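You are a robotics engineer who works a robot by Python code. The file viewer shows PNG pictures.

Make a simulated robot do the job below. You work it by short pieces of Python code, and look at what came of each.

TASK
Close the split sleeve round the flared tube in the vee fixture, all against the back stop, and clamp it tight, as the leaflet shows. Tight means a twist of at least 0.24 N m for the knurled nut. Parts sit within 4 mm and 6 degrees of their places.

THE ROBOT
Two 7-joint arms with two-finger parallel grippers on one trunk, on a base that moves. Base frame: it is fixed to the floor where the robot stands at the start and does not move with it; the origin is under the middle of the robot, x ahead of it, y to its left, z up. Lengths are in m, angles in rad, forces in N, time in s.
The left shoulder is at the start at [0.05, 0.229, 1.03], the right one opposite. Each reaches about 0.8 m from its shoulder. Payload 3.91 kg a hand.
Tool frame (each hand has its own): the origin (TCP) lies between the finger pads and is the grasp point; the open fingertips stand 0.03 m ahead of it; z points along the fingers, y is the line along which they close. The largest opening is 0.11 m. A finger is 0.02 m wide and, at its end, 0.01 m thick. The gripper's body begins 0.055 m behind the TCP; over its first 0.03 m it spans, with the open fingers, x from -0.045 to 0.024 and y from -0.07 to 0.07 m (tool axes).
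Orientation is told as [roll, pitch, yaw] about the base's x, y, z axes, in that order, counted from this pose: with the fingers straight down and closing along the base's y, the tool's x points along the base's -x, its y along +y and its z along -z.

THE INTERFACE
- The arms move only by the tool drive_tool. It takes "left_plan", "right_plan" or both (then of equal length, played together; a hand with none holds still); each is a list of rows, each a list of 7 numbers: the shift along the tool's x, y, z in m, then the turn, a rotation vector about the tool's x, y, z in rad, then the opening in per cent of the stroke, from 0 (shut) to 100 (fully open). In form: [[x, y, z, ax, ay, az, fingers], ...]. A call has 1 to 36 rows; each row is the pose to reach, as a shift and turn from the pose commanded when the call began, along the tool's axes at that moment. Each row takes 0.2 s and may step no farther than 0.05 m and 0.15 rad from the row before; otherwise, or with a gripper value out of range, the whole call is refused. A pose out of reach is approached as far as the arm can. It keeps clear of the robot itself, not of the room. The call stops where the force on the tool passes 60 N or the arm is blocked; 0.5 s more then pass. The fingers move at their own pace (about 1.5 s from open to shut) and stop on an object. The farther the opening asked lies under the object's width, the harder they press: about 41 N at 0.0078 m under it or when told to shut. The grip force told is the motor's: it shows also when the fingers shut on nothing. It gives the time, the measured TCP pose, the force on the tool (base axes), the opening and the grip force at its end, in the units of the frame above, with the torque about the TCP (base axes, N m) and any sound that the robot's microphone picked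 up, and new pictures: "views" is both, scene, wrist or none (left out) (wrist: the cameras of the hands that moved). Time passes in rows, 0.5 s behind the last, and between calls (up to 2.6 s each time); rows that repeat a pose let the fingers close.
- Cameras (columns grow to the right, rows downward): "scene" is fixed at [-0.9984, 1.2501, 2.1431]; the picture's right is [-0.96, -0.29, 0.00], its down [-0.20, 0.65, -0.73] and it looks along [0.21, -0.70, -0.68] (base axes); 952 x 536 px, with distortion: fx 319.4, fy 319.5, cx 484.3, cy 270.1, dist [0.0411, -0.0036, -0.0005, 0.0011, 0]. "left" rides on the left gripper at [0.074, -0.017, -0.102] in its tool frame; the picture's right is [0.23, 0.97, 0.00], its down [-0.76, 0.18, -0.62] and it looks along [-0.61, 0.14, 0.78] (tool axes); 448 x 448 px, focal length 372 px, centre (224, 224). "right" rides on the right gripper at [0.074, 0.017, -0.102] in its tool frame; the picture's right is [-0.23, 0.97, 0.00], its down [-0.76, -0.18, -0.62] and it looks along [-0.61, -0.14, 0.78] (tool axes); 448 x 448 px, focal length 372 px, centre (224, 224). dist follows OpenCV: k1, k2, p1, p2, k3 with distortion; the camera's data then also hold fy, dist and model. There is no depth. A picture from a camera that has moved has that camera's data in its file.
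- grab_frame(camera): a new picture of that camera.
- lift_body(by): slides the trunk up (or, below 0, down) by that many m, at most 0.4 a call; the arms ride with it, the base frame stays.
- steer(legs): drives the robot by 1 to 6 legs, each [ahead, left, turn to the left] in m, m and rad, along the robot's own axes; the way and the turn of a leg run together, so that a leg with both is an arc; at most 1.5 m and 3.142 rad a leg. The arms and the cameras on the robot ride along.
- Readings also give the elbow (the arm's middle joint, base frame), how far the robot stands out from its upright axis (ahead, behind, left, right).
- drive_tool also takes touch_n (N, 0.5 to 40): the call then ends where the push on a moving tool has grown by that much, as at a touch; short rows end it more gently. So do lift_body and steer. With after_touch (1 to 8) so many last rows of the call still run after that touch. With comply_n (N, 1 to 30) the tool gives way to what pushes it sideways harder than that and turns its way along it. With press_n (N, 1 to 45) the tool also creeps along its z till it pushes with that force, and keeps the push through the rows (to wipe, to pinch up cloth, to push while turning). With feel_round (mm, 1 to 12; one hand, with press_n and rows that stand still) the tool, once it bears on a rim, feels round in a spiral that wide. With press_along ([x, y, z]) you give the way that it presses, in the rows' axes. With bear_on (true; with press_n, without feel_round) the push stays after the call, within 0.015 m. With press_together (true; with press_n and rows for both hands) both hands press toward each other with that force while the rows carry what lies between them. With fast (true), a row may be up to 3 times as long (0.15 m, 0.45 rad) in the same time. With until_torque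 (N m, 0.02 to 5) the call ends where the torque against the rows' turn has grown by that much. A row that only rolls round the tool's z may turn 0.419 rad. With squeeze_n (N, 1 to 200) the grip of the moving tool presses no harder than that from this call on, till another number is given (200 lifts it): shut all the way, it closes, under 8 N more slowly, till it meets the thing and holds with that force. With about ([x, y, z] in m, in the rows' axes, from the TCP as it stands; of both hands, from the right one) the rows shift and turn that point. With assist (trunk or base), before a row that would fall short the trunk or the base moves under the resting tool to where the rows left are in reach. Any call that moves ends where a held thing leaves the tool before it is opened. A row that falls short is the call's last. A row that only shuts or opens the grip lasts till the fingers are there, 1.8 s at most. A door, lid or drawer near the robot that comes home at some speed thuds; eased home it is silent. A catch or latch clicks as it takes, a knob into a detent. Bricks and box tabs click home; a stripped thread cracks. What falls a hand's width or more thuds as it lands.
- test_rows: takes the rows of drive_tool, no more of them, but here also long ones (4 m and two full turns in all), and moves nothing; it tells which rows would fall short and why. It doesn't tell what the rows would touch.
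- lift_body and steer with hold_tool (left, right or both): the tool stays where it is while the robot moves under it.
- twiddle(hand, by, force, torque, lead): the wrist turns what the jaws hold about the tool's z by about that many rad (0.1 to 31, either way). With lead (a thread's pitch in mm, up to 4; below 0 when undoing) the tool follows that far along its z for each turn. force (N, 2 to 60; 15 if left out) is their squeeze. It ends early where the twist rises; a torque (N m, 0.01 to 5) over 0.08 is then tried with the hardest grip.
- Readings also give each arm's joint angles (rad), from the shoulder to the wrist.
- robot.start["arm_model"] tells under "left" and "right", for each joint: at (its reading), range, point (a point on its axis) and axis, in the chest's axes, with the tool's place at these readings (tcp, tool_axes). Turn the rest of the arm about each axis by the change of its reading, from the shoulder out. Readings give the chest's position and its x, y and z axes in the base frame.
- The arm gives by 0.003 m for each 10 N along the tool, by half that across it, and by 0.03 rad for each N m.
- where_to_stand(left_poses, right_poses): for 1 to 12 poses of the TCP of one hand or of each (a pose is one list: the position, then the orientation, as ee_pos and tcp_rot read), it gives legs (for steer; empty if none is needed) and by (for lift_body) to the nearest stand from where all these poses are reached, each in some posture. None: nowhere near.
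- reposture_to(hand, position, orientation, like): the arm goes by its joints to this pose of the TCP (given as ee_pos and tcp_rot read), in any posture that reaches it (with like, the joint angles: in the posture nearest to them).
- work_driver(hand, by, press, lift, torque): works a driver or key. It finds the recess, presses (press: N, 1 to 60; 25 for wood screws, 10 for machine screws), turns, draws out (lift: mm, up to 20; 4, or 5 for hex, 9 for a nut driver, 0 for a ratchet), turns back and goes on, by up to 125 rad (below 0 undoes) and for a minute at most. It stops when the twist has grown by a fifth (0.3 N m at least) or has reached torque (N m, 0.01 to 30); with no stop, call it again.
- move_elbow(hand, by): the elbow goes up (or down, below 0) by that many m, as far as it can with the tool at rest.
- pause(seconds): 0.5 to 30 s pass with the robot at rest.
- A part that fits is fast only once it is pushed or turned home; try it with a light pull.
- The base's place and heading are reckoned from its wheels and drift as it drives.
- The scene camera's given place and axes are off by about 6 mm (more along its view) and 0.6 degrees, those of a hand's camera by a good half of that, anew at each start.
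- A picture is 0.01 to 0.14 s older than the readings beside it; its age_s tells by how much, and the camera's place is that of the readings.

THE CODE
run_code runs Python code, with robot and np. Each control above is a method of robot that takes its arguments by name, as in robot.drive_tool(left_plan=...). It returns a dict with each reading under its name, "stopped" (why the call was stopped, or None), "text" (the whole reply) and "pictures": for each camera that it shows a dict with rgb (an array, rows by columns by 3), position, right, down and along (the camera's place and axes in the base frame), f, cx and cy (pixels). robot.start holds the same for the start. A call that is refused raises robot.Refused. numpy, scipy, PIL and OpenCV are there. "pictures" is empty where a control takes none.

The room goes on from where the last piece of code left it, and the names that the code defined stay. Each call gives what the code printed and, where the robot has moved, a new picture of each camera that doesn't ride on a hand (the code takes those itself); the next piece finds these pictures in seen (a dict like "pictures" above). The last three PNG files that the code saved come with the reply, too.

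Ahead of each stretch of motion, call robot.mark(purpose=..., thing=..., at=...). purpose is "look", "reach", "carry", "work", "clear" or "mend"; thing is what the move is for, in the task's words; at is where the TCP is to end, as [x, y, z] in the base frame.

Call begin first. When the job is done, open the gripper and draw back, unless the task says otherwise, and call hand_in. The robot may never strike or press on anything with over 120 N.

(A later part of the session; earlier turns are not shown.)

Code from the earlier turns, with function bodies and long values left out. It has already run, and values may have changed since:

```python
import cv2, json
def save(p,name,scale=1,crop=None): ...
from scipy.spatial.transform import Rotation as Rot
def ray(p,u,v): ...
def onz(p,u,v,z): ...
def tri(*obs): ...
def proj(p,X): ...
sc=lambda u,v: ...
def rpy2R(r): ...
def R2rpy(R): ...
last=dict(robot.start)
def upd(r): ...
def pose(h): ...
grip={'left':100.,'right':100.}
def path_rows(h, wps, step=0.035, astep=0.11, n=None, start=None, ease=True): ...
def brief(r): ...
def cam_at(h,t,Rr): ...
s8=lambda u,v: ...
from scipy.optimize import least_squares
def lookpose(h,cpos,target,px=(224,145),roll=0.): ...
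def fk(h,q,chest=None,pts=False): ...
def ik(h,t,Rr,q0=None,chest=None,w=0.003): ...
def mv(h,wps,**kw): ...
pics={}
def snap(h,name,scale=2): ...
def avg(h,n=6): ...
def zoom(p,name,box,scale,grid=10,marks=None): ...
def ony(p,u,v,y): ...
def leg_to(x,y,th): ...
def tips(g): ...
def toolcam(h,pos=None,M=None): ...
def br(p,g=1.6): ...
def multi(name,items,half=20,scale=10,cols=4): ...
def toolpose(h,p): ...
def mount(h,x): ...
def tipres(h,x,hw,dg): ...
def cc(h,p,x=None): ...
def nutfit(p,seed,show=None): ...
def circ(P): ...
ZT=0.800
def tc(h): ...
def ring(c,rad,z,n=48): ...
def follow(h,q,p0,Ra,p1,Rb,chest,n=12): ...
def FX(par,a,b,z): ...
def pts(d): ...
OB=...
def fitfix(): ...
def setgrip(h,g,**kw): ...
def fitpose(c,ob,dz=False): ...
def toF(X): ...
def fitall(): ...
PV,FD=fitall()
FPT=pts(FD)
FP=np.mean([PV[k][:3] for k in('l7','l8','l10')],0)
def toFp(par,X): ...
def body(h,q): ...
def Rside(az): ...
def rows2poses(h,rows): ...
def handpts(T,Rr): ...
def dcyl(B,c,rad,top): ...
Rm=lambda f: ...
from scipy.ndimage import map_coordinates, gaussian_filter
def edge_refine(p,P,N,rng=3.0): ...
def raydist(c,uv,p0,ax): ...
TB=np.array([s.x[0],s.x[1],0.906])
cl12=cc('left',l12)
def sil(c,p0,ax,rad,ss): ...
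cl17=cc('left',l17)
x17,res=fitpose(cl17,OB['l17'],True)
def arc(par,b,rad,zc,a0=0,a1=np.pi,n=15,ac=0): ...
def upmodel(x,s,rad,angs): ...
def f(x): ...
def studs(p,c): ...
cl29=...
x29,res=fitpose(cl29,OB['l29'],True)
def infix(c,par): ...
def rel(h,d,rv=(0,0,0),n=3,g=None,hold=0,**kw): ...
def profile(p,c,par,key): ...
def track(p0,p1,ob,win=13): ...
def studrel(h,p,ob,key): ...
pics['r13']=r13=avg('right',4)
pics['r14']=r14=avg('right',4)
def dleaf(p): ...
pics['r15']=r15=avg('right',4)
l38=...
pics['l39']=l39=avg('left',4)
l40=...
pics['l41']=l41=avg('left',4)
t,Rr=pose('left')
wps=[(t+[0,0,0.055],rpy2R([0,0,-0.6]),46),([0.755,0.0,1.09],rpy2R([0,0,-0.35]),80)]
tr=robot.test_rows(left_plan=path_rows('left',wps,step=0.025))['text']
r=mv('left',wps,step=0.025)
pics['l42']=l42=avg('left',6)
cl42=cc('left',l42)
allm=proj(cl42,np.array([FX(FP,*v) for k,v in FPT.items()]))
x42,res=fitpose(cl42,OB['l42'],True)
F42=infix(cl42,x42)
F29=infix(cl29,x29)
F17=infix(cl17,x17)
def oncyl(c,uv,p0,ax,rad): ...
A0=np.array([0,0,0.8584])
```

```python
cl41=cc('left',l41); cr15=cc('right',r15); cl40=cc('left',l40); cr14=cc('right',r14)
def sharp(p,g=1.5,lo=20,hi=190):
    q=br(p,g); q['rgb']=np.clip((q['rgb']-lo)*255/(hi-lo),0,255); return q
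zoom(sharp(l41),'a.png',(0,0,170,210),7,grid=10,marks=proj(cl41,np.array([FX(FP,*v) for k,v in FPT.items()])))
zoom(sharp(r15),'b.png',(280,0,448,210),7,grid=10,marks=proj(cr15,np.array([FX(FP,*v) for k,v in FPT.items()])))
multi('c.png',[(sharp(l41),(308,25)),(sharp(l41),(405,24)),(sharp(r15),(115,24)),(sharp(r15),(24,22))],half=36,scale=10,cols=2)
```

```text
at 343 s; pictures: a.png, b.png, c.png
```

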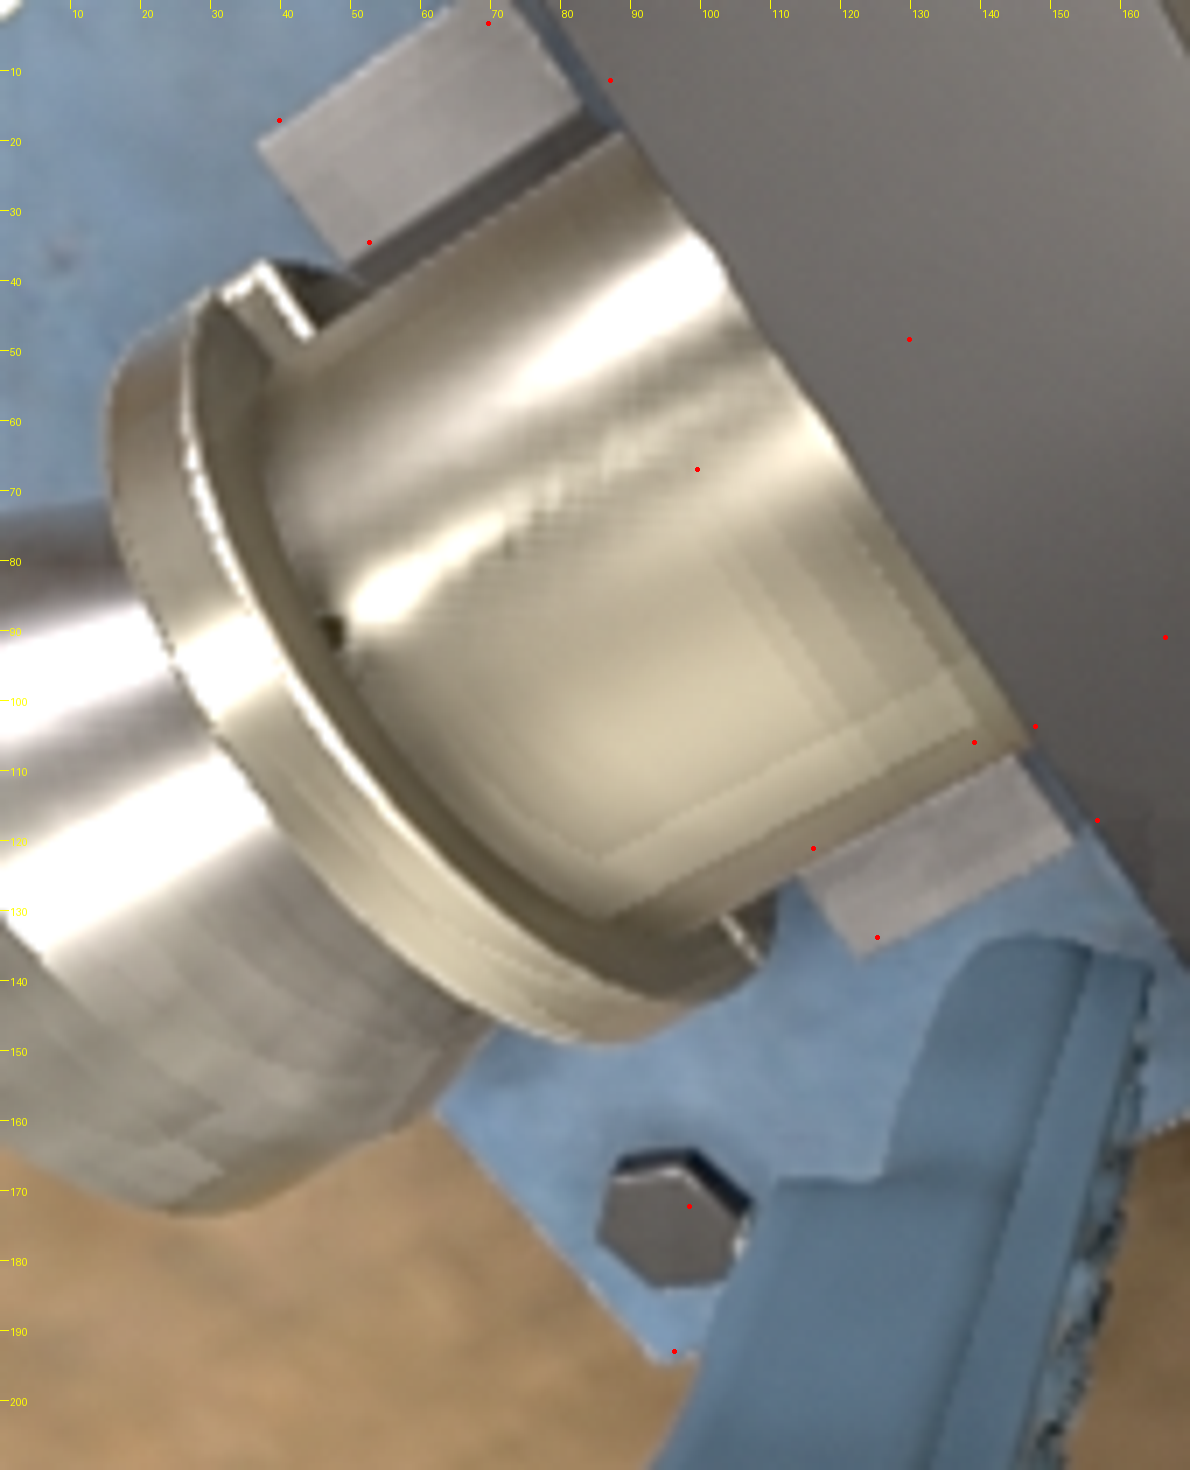

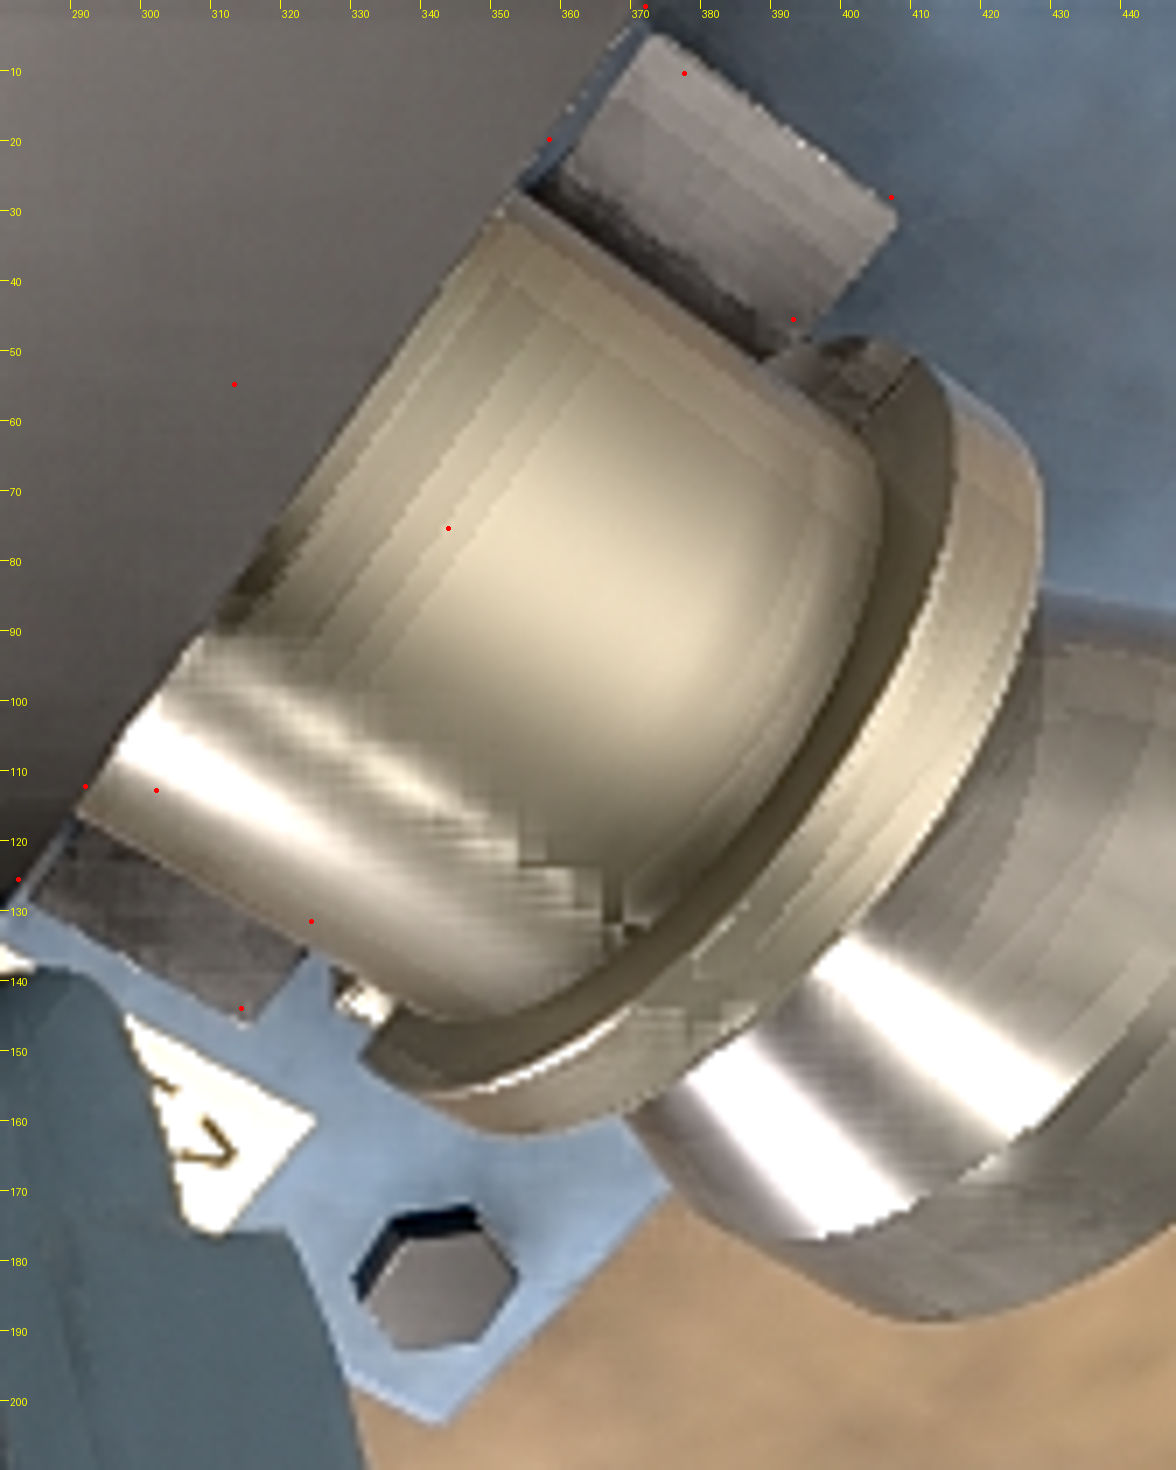

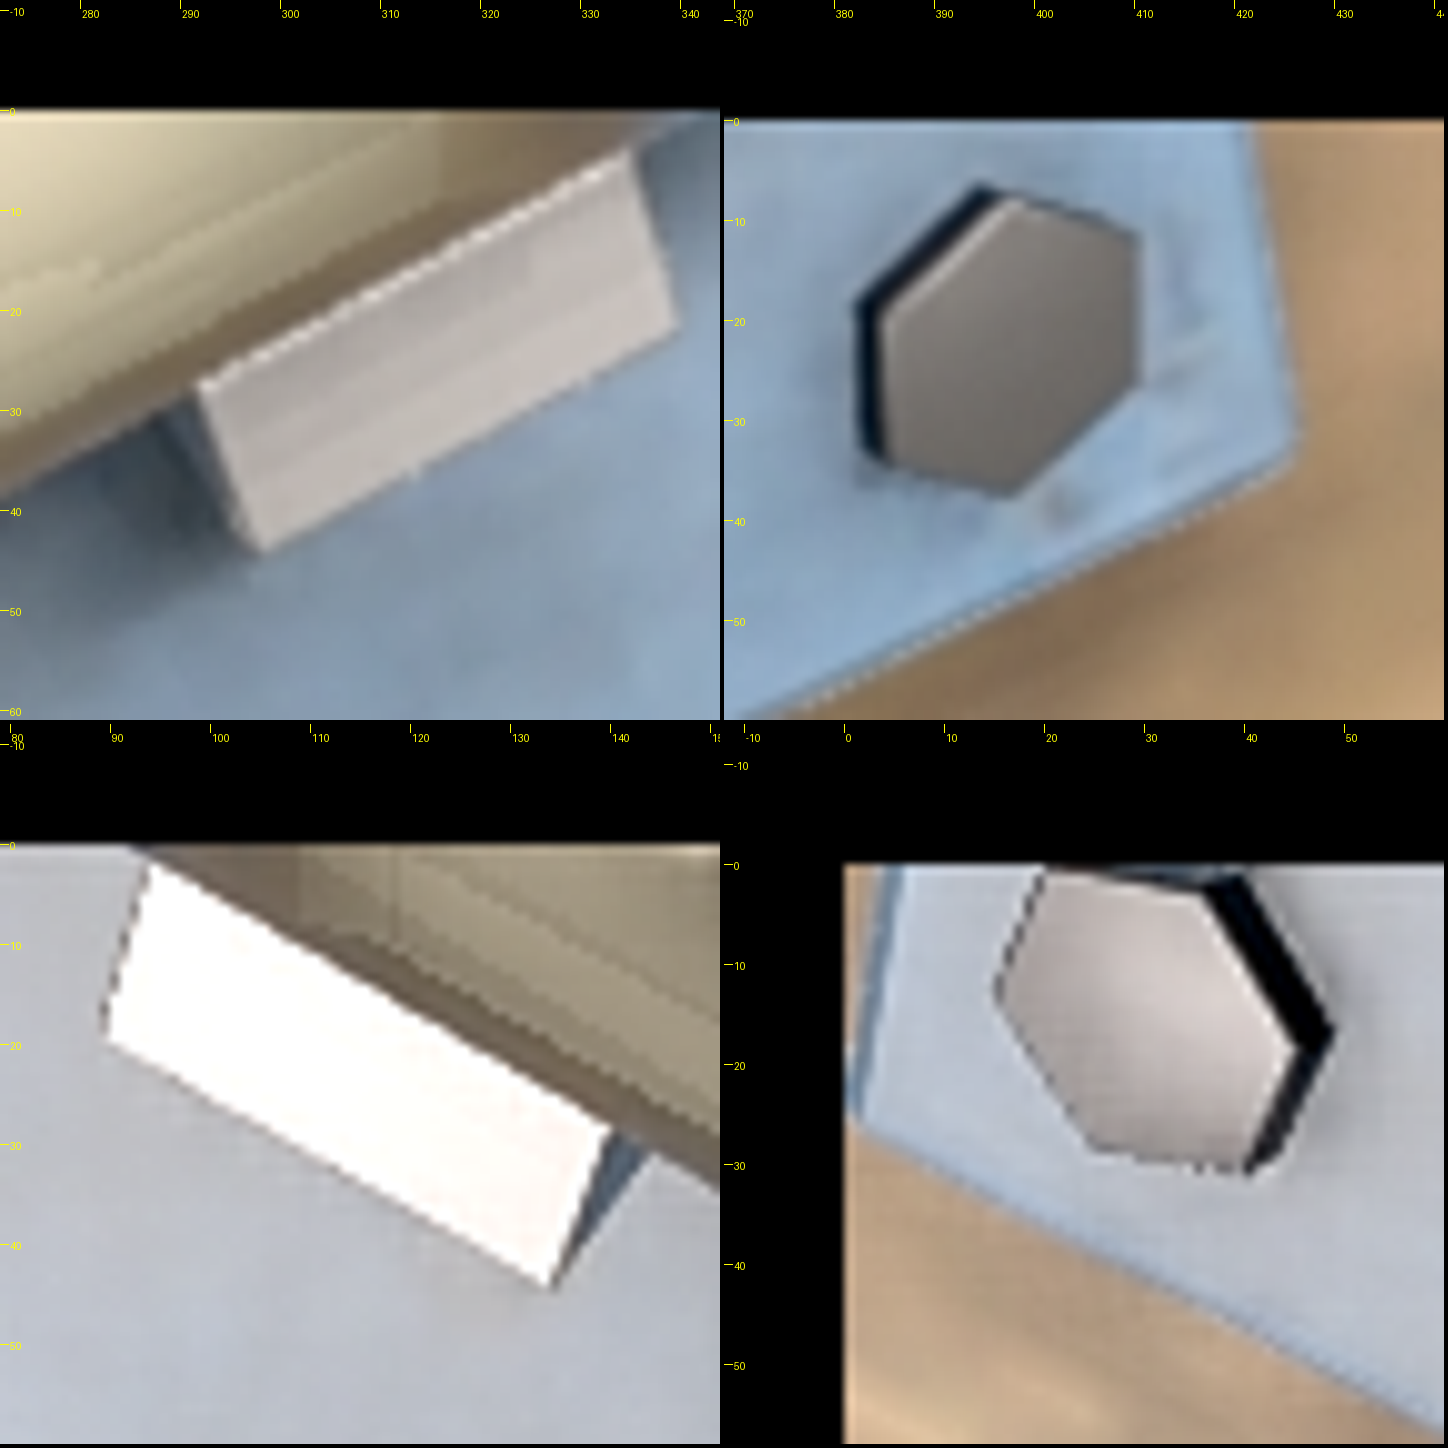

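```python
FPT['bNR']=(-FD['ba'],FD['bb1'],FD['zb']); FPT['pNR']=(-FD['pa'],FD['pb1'],FD['zp'])
OB['l41']=dict(v2rN=(36.6,20.5),v2rn=(49.3,37.3),v2ln=(83.3,14.7),v2rF=(122.8,136.8),v2lF=(154,120.3),v1rF=(298,44.3),v1lF=(340.2,21.7),bFL=(396.7,22.7),pFL=(427,33.5),bFR=(95.7,175),pFR=(94,195.5),tF=(220,186.3))
OB['r15']=dict(v2lF=(373,3.7),v2rF=(408.7,30.3),v2rN=(315,146.5),v2lN=(283.5,128.3),v1rN=(134,44.7),v1lN=(89,19.3),bNL=(30,16),bNR=(342.5,184),pNR=(343,203.7),pNL=(1.5,26),tN=(209.7,200))
def fit6(c,ob):
    x,_=fitpose(c,ob,True); F=infix(c,x)
    def mk(y):
        q=dict(F); Rr=Rot.from_rotvec(y[3:]).as_matrix(); q['position']=F['position']+y[:3]
        for k in('right','down','along'): q[k]=Rr@F[k]
        return q
    def f(y): return np.r_[np.concatenate([proj(mk(y),np.array(FPT[k]))[0]-np.array(uv) for k,uv in ob.items()])/0.4,y[3:]/0.004]
    s=least_squares(f,np.zeros(6)); print(np.round(s.fun[:-3]*0.4,1)); return mk(s.x)
G41=fit6(cl41,OB['l41']); G15=fit6(cr15,OB['r15'])
def onb(c,uv,b):
    o,d=ray(c,*uv); return o+d*(b-o[1])/d[1]
CO={'l41':dict(un=(30,41.7),ln=(37.7,37.2),uf=(107.8,138.5),lf=(109,137.8)),'r15':dict(un=(331,150.5),ln=(327.5,143),uf=(411.5,51.2),lf=(411,50.7))}
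for nm,G in(('l41',G41),('r15',G15)):
    for b in(0.1335,0.1345):
        P={k:onb(G,uv,b) for k,uv in CO[nm].items()}
        roll=lambda n,f: np.degrees(np.arctan2(P[n][2]-P[f][2],P[f][0]-P[n][0]))
        print(nm,b,{k:v[[0,2]] for k,v in P.items()},'upper',round(roll('un','uf'),1),'lower',round(roll('ln','lf'),1))
for k in('un','ln','uf','lf'): print(k,tri((G41,*CO['l41'][k]),(G15,*CO['r15'][k])))
```

```text
[-0.4 -0.1 -0.1  0.7  0.4  0.1 -0.4  0.1 -0.2  0.1 -0.4  0.2  0.4  0.
  0.7 -0.1 -0.2  0.2  0.2 -0.3 -0.2 -0.2  0.1 -0.7]
[-0.3  0.2 -0.6  0.5  0.6  0.2  0.2  0.4  0.3  0.1 -0.4 -0.1  1.2 -0.3
  0.1 -0.6  1.2  0.2 -1.4 -0.1 -0.2 -0.6]
l41 0.1335 {'un': array([-0.0255,  0.8642]), 'ln': array([-0.0255,  0.856 ]), 'uf': array([0.0255, 0.8617]), 'lf': array([0.0258, 0.8602])} upper 2.8 lower -4.8
l41 0.1345 {'un': array([-0.0255,  0.8623]), 'ln': array([-0.0256,  0.854 ]), 'uf': array([0.026 , 0.8598]), 'lf': array([0.0264, 0.8583])} upper 2.8 lower -4.8
r15 0.1335 {'un': array([-0.0254,  0.8629]), 'ln': array([-0.0254,  0.855 ]), 'uf': array([0.0258, 0.8614]), 'lf': array([0.0259, 0.8608])} upper 1.6 lower -6.4
r15 0.1345 {'un': array([-0.0259,  0.861 ]), 'ln': array([-0.0259,  0.8531]), 'uf': array([0.0258, 0.8595]), 'lf': array([0.0259, 0.8589])} upper 1.6 lower -6.4
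un (array([-0.0255,  0.1341,  0.8623]), [0.00031304998323333, 0.0003130499832333151])
ln (array([-0.0256,  0.134 ,  0.8545]), [0.00020401174165807104, 0.00020401174165801247])
uf (array([0.0258, 0.1342, 0.8603]), [6.62858278730386e-05, 6.62858278730168e-05])
lf (array([0.0259, 0.1336, 0.8603]), [0.00013533777514847394, 0.00013533777514839032])
at 343 s; pictures: none, as the robot has not moved
```

```python
cr13=cc('right',r13); cl39=cc('left',l39)
items=[]
for nm,p,c in(('r13',r13,cr13),('r14',r14,cr14),('r15',r15,cr15),('l39',l39,cl39),('l40',l40,cl40),('l41',l41,cl41)):
    for a_ in(-0.024,0.024):
        uv=proj(c,FX(FP,a_,0.134,0.8594))[0]; print(nm,a_,uv,toF(c['position'])); items.append((sharp(p,1.5,20,230),uv))
multi('a.png',items,half=16,scale=12,cols=4)
```

```text
r13 -0.024 [332.9175 112.1251] [0.026  0.0629 1.0313]
r13 0.024 [392.1887   2.4403] [0.026  0.0629 1.0313]
r14 -0.024 [335.6082 117.9873] [0.0279 0.0628 1.0262]
r14 0.024 [396.3286   6.7748] [0.0279 0.0628 1.0262]
r15 -0.024 [330.8936 142.6444] [0.0234 0.0476 1.0257]
r15 0.024 [406.2472  51.8305] [0.0234 0.0476 1.0257]
l39 -0.024 [40.1996 54.837 ] [-0.0146  0.0375  1.0405]
l39 0.024 [114.3026 135.8512] [-0.0146  0.0375  1.0405]
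l40 -0.024 [38.9923 94.5768] [-0.0055  0.025   1.0369]
l40 0.024 [121.265  158.1692] [-0.0055  0.025   1.0369]
l41 -0.024 [40.0048 39.593 ] [-0.0195  0.0447  1.0362]
l41 0.024 [109.432  131.2778] [-0.0195  0.0447  1.0362]
at 343 s; pictures: a.png
```

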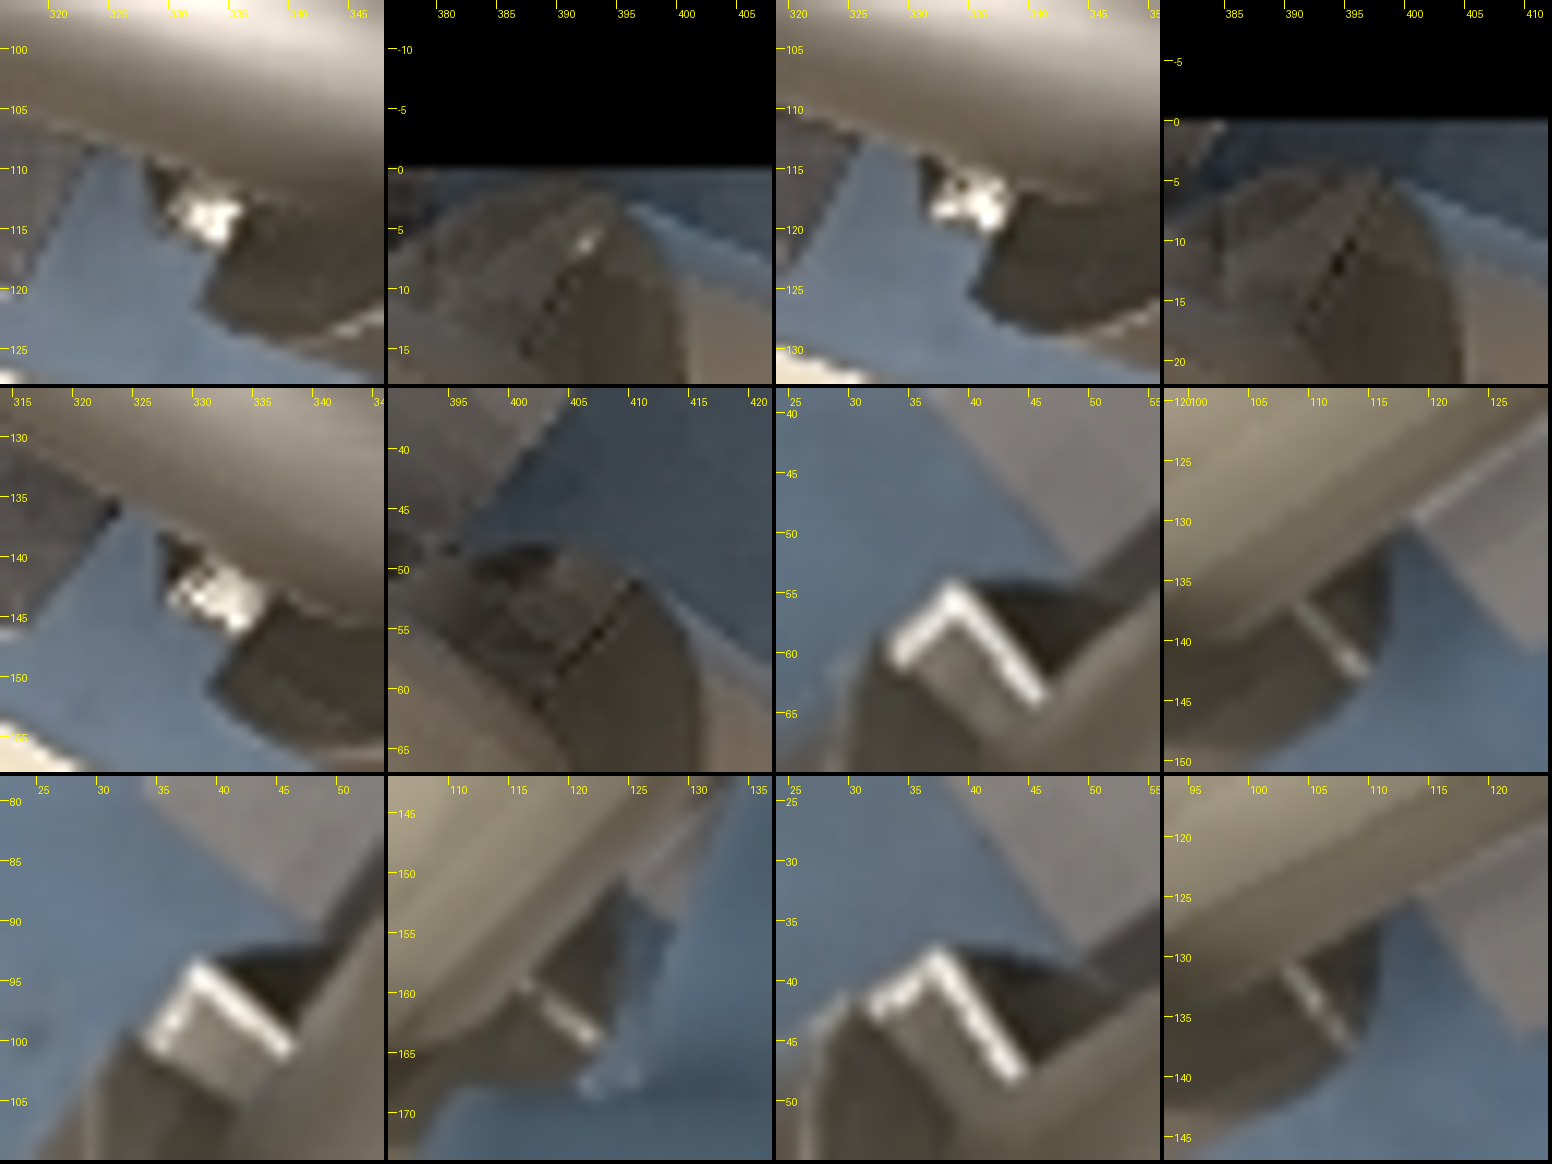

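```python
def gray(p): return p['rgb'].astype(float).mean(2)
def zprof(p,G,a0,a1,b,zs,na=15):
    g=gray(p); out=[]
    for z in zs:
        uv=proj(G,np.array([[a_,b,z] for a_ in np.linspace(a0,a1,na)]))
        out.append(map_coordinates(g,[uv[:,1]-.5,uv[:,0]-.5],order=3).mean())
    return np.array(out)
OB['l39']=track(l41,l39,{k:v for k,v in OB['l41'].items() if k!='tF'},win=11); print(OB['l39'].keys())
def autofit(p,c,ref,refG,keysel):
    # warp the reference into this view round each model point, then align
    x,_=np.r_[FP,0],None; F=infix(c,x); ob={}
    g=gray(p).astype(np.float32); g0=gray(ref).astype(np.float32)
    for k in keysel:
        X=np.array(FPT[k]); uv=proj(F,X)[0]
        if not(6<uv[0]<442 and 6<uv[1]<280): continue
        sq=X+np.array([[.005,.005,0],[.005,-.005,0],[-.005,-.005,0],[-.005,.005,0]])
        Hm=cv2.getPerspectiveTransform((proj(refG[0],sq)-proj(refG[0],X)+np.array(refG[1][k])-.5).astype(np.float32),(proj(F,sq)-.5).astype(np.float32))
        w=cv2.warpPerspective(g0,Hm,(448,448),flags=cv2.INTER_CUBIC)
        Q,st,er=cv2.calcOpticalFlowPyrLK(np.clip(w,0,255).astype(np.uint8),np.clip(g,0,255).astype(np.uint8),(uv-.5).astype(np.float32)[None,None],None,winSize=(11,11),maxLevel=1,criteria=(3,80,0.001))
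        if st[0,0] and er[0,0]<9: ob[k]=tuple(Q[0,0]+.5)
    return ob
ks=[k for k in OB['l41'] if k!='tF']
OB['l39']=autofit(l39,cl39,l41,(G41,OB['l41']),ks); OB['l40']=autofit(l40,cl40,l41,(G41,OB['l41']),ks); print(list(OB['l39']),list(OB['l40']))
G39=fit6(cl39,OB['l39']); G40=fit6(cl40,OB['l40'])
import matplotlib; matplotlib.use('Agg'); import matplotlib.pyplot as plt
fig,ax=plt.subplots(3,2,figsize=(14,11)); zs=np.arange(0.845,0.870,0.0001)
for i,(nm,p,G) in enumerate((('l39',l39,G39),('l40',l40,G40),('l41',l41,G41))):
    out=[]
    for j,sg in enumerate((-1,1)):
        pr_=zprof(p,G,sg*0.0222,sg*0.0245,0.134,zs); pv=zprof(p,G,sg*0.0275,sg*0.030,FD['v2']+FD['vw'],zs)
        ax[i,j].plot(zs,pr_); ax[i,j].plot(zs,pv); ax[i,j].grid(); ax[i,j].set_title(nm+(' near' if sg<0 else ' far'))
        m=(zs>0.852)&(zs<0.864); zr=zs[m][np.argmax(pr_[m])]
        m=(zs>0.848)&(zs<0.856); zv=zs[m][np.argmax(np.abs(np.gradient(pv))[m])]
        out.append((zr,zv))
    print(nm,np.round(out,4),'roll',np.degrees((out[0][0]-out[1][0])/0.0467).round(1),'ref',np.degrees((out[0][1]-out[1][1])/0.0575).round(1))
fig.savefig('a.png',dpi=90)
```

```text
dict_keys(['v2rN', 'v2rn', 'v2ln', 'v2rF', 'v2lF', 'v1rF', 'bFR', 'pFR'])
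['v2rN', 'v2rn', 'v2ln', 'v2rF', 'v2lF', 'v1rF', 'bFR', 'pFR'] ['v2rN', 'v2rn', 'v2ln', 'v2lF', 'bFR']
[-0.7  0.1 -0.   0.6  1.  -0.7 -0.8 -0.3  0.3 -0.2 -0.2  0.2  0.1 -0.5
  0.4  0.8]
[ -8.6  -6.2 -11.6  -2.2   5.9  -1.4   2.8  37.2  16.1 -32.1]
Traceback (most recent call last):
  File "code91", line 26, in <module>
    import matplotlib; matplotlib.use('Agg'); import matplotlib.pyplot as plt
    ^^^^^^^^^^^^^^^^^
ModuleNotFoundError: No module named 'matplotlib'
at 343 s; pictures: none, as the robot has not moved
```

```python
zs=np.arange(0.845,0.870,0.0001)
def rimroll(nm,p,G,b=0.134):
    out=[]
    for j,sg in enumerate((-1,1)):
        pr_=zprof(p,G,sg*0.0222,sg*0.0245,b,zs); pv=zprof(p,G,sg*0.0275,sg*0.030,FD['v2']+FD['vw'],zs)
        m=(zs>0.852)&(zs<0.864); zr=zs[m][np.argmax(pr_[m])]
        m=(zs>0.848)&(zs<0.856); zv=zs[m][np.argmax(np.abs(np.gradient(pv))[m])]
        out.append((zr,zv)); print('  ',sg,np.round(pr_[60:200:5]).astype(int))
    print(nm,np.round(out,4).ravel(),'roll',np.degrees((out[0][0]-out[1][0])/0.0467).round(1),'ref',np.degrees((out[0][1]-out[1][1])/0.0575).round(1))
print(np.round(zs[60:200:5]*1000-850,1))
rimroll('l39',l39,G39); rimroll('l41',l41,G41); rimroll('r15',r15,G15)
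x,_=np.r_[FP,0],0
F40=infix(cl40,np.r_[0.7708,0.017,0.102,0.001]); rimroll('l40',l40,F40)
```

```text
[ 1.   1.5  2.   2.5  3.   3.5  4.   4.5  5.   5.5  6.   6.5  7.   7.5
  8.   8.5  9.   9.5 10.  10.5 11.  11.5 12.  12.5 13.  13.5 14.  14.5]
   -1 [ 29  27  26  25  23  20  24  49  95 148 176 155 109  76  70  74  79  81
  82  83  85  84  76  62  46  37  37  39]
   1 [47 45 43 41 40 38 37 35 34 35 35 35 34 33 37 48 61 67 59 46 38 36 37 38
 38 38 39 40]
l39 [0.856  0.8519 0.8594 0.8518] roll -4.2 ref 0.1
   -1 [ 29  26  25  26  27  27  29  47  89 142 179 167 117  74  58  59  64  65
  67  68  67  65  57  45  36  35  37  38]
   1 [53 51 48 47 45 44 43 42 40 37 36 35 33 33 37 51 69 79 73 56 42 36 37 38
 39 40 40 40]
l41 [0.8561 0.8519 0.8596 0.8517] roll -4.3 ref 0.2
   -1 [ 62  59  58  58  55  50  45  47  66  81  79  97 136 145 139 147 148 134
 128 135 130  98  58  33  28  32  35  36]
   1 [26 25 26 26 25 28 33 35 35 35 35 35 34 34 33 34 37 32 23 29 35 32 31 32
 32 32 33 34]
r15 [0.8588 0.8521 0.8591 0.8527] roll -0.4 ref -0.6
   -1 [ 65  60  55  50  46  43  40  35  32  45  86 144 190 192 151 112 100 104
 108 113 118 113 106 107 104  83  57  46]
   1 [55 54 54 54 53 51 50 48 47 46 45 44 43 42 42 41 41 43 53 67 74 68 55 44
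 40 41 42 42]
l40 [0.8573 0.8533 0.861  0.8492] roll -4.5 ref 4.1
at 343 s; pictures: none, as the robot has not moved
```

```python
A0=np.array([0,0,0.8588])
print('flare start: before sleeve closed',oncyl(F17,(242,5.7),A0,[0,1,0],0.0178)[1],oncyl(F17,(258,9.3),A0,[0,1,0],0.0178)[1])
print('before strap',oncyl(F29,(98.3,70),A0,[0,1,0],0.0178)[1],'now',oncyl(F42,(73.7,91),A0,[0,1,0],0.0178)[1])
print('tube end then',oncyl(F17,(197,217.5),A0,[0,1,0],0.0178)[1])
print('left fingertips above nuts',pose('left')[0][2]-0.03-0.914,'gaps',last['left_finger_gap'],last['right_finger_gap'])
pr_=avg('right',2); save(br(pr_,1.3),'a.png',2)
```

```text
flare start: before sleeve closed 0.14610358977469967 0.14599571830321162
before strap 0.1462085179648555 now 0.14631780117186738
tube end then 0.0011434481368689242
left fingertips above nuts 0.14580000000000004 gaps 0.0886 0.0663
at 343 s; pictures: a.png
```

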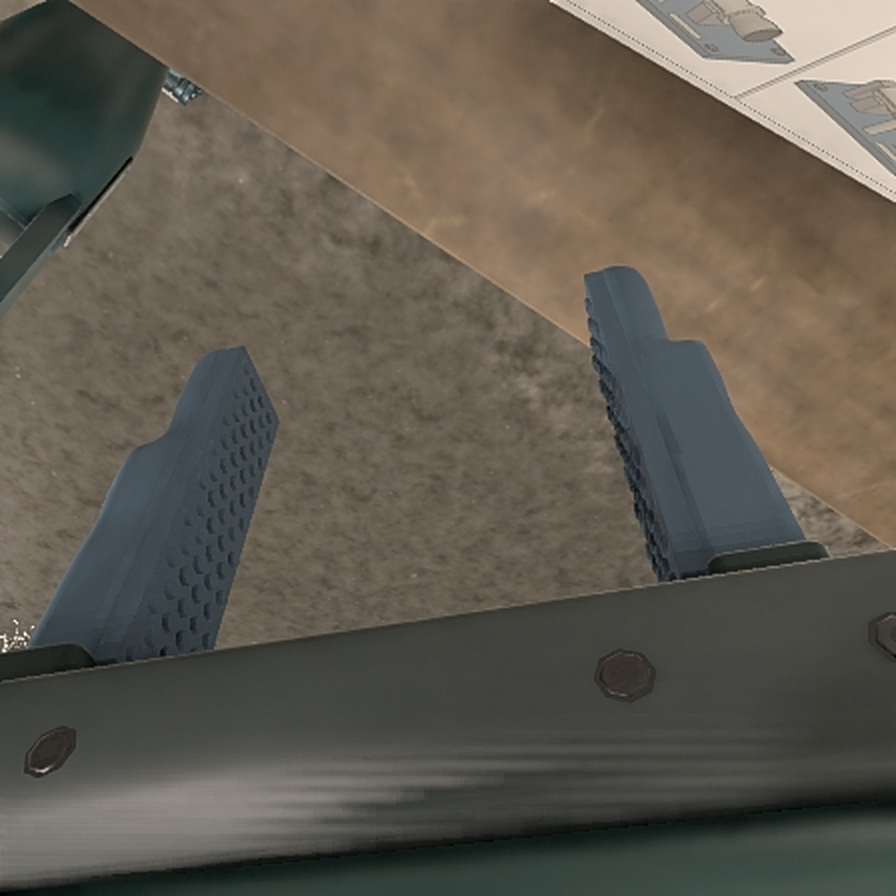

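Request:
hand_in()

```text
Handed in.
```

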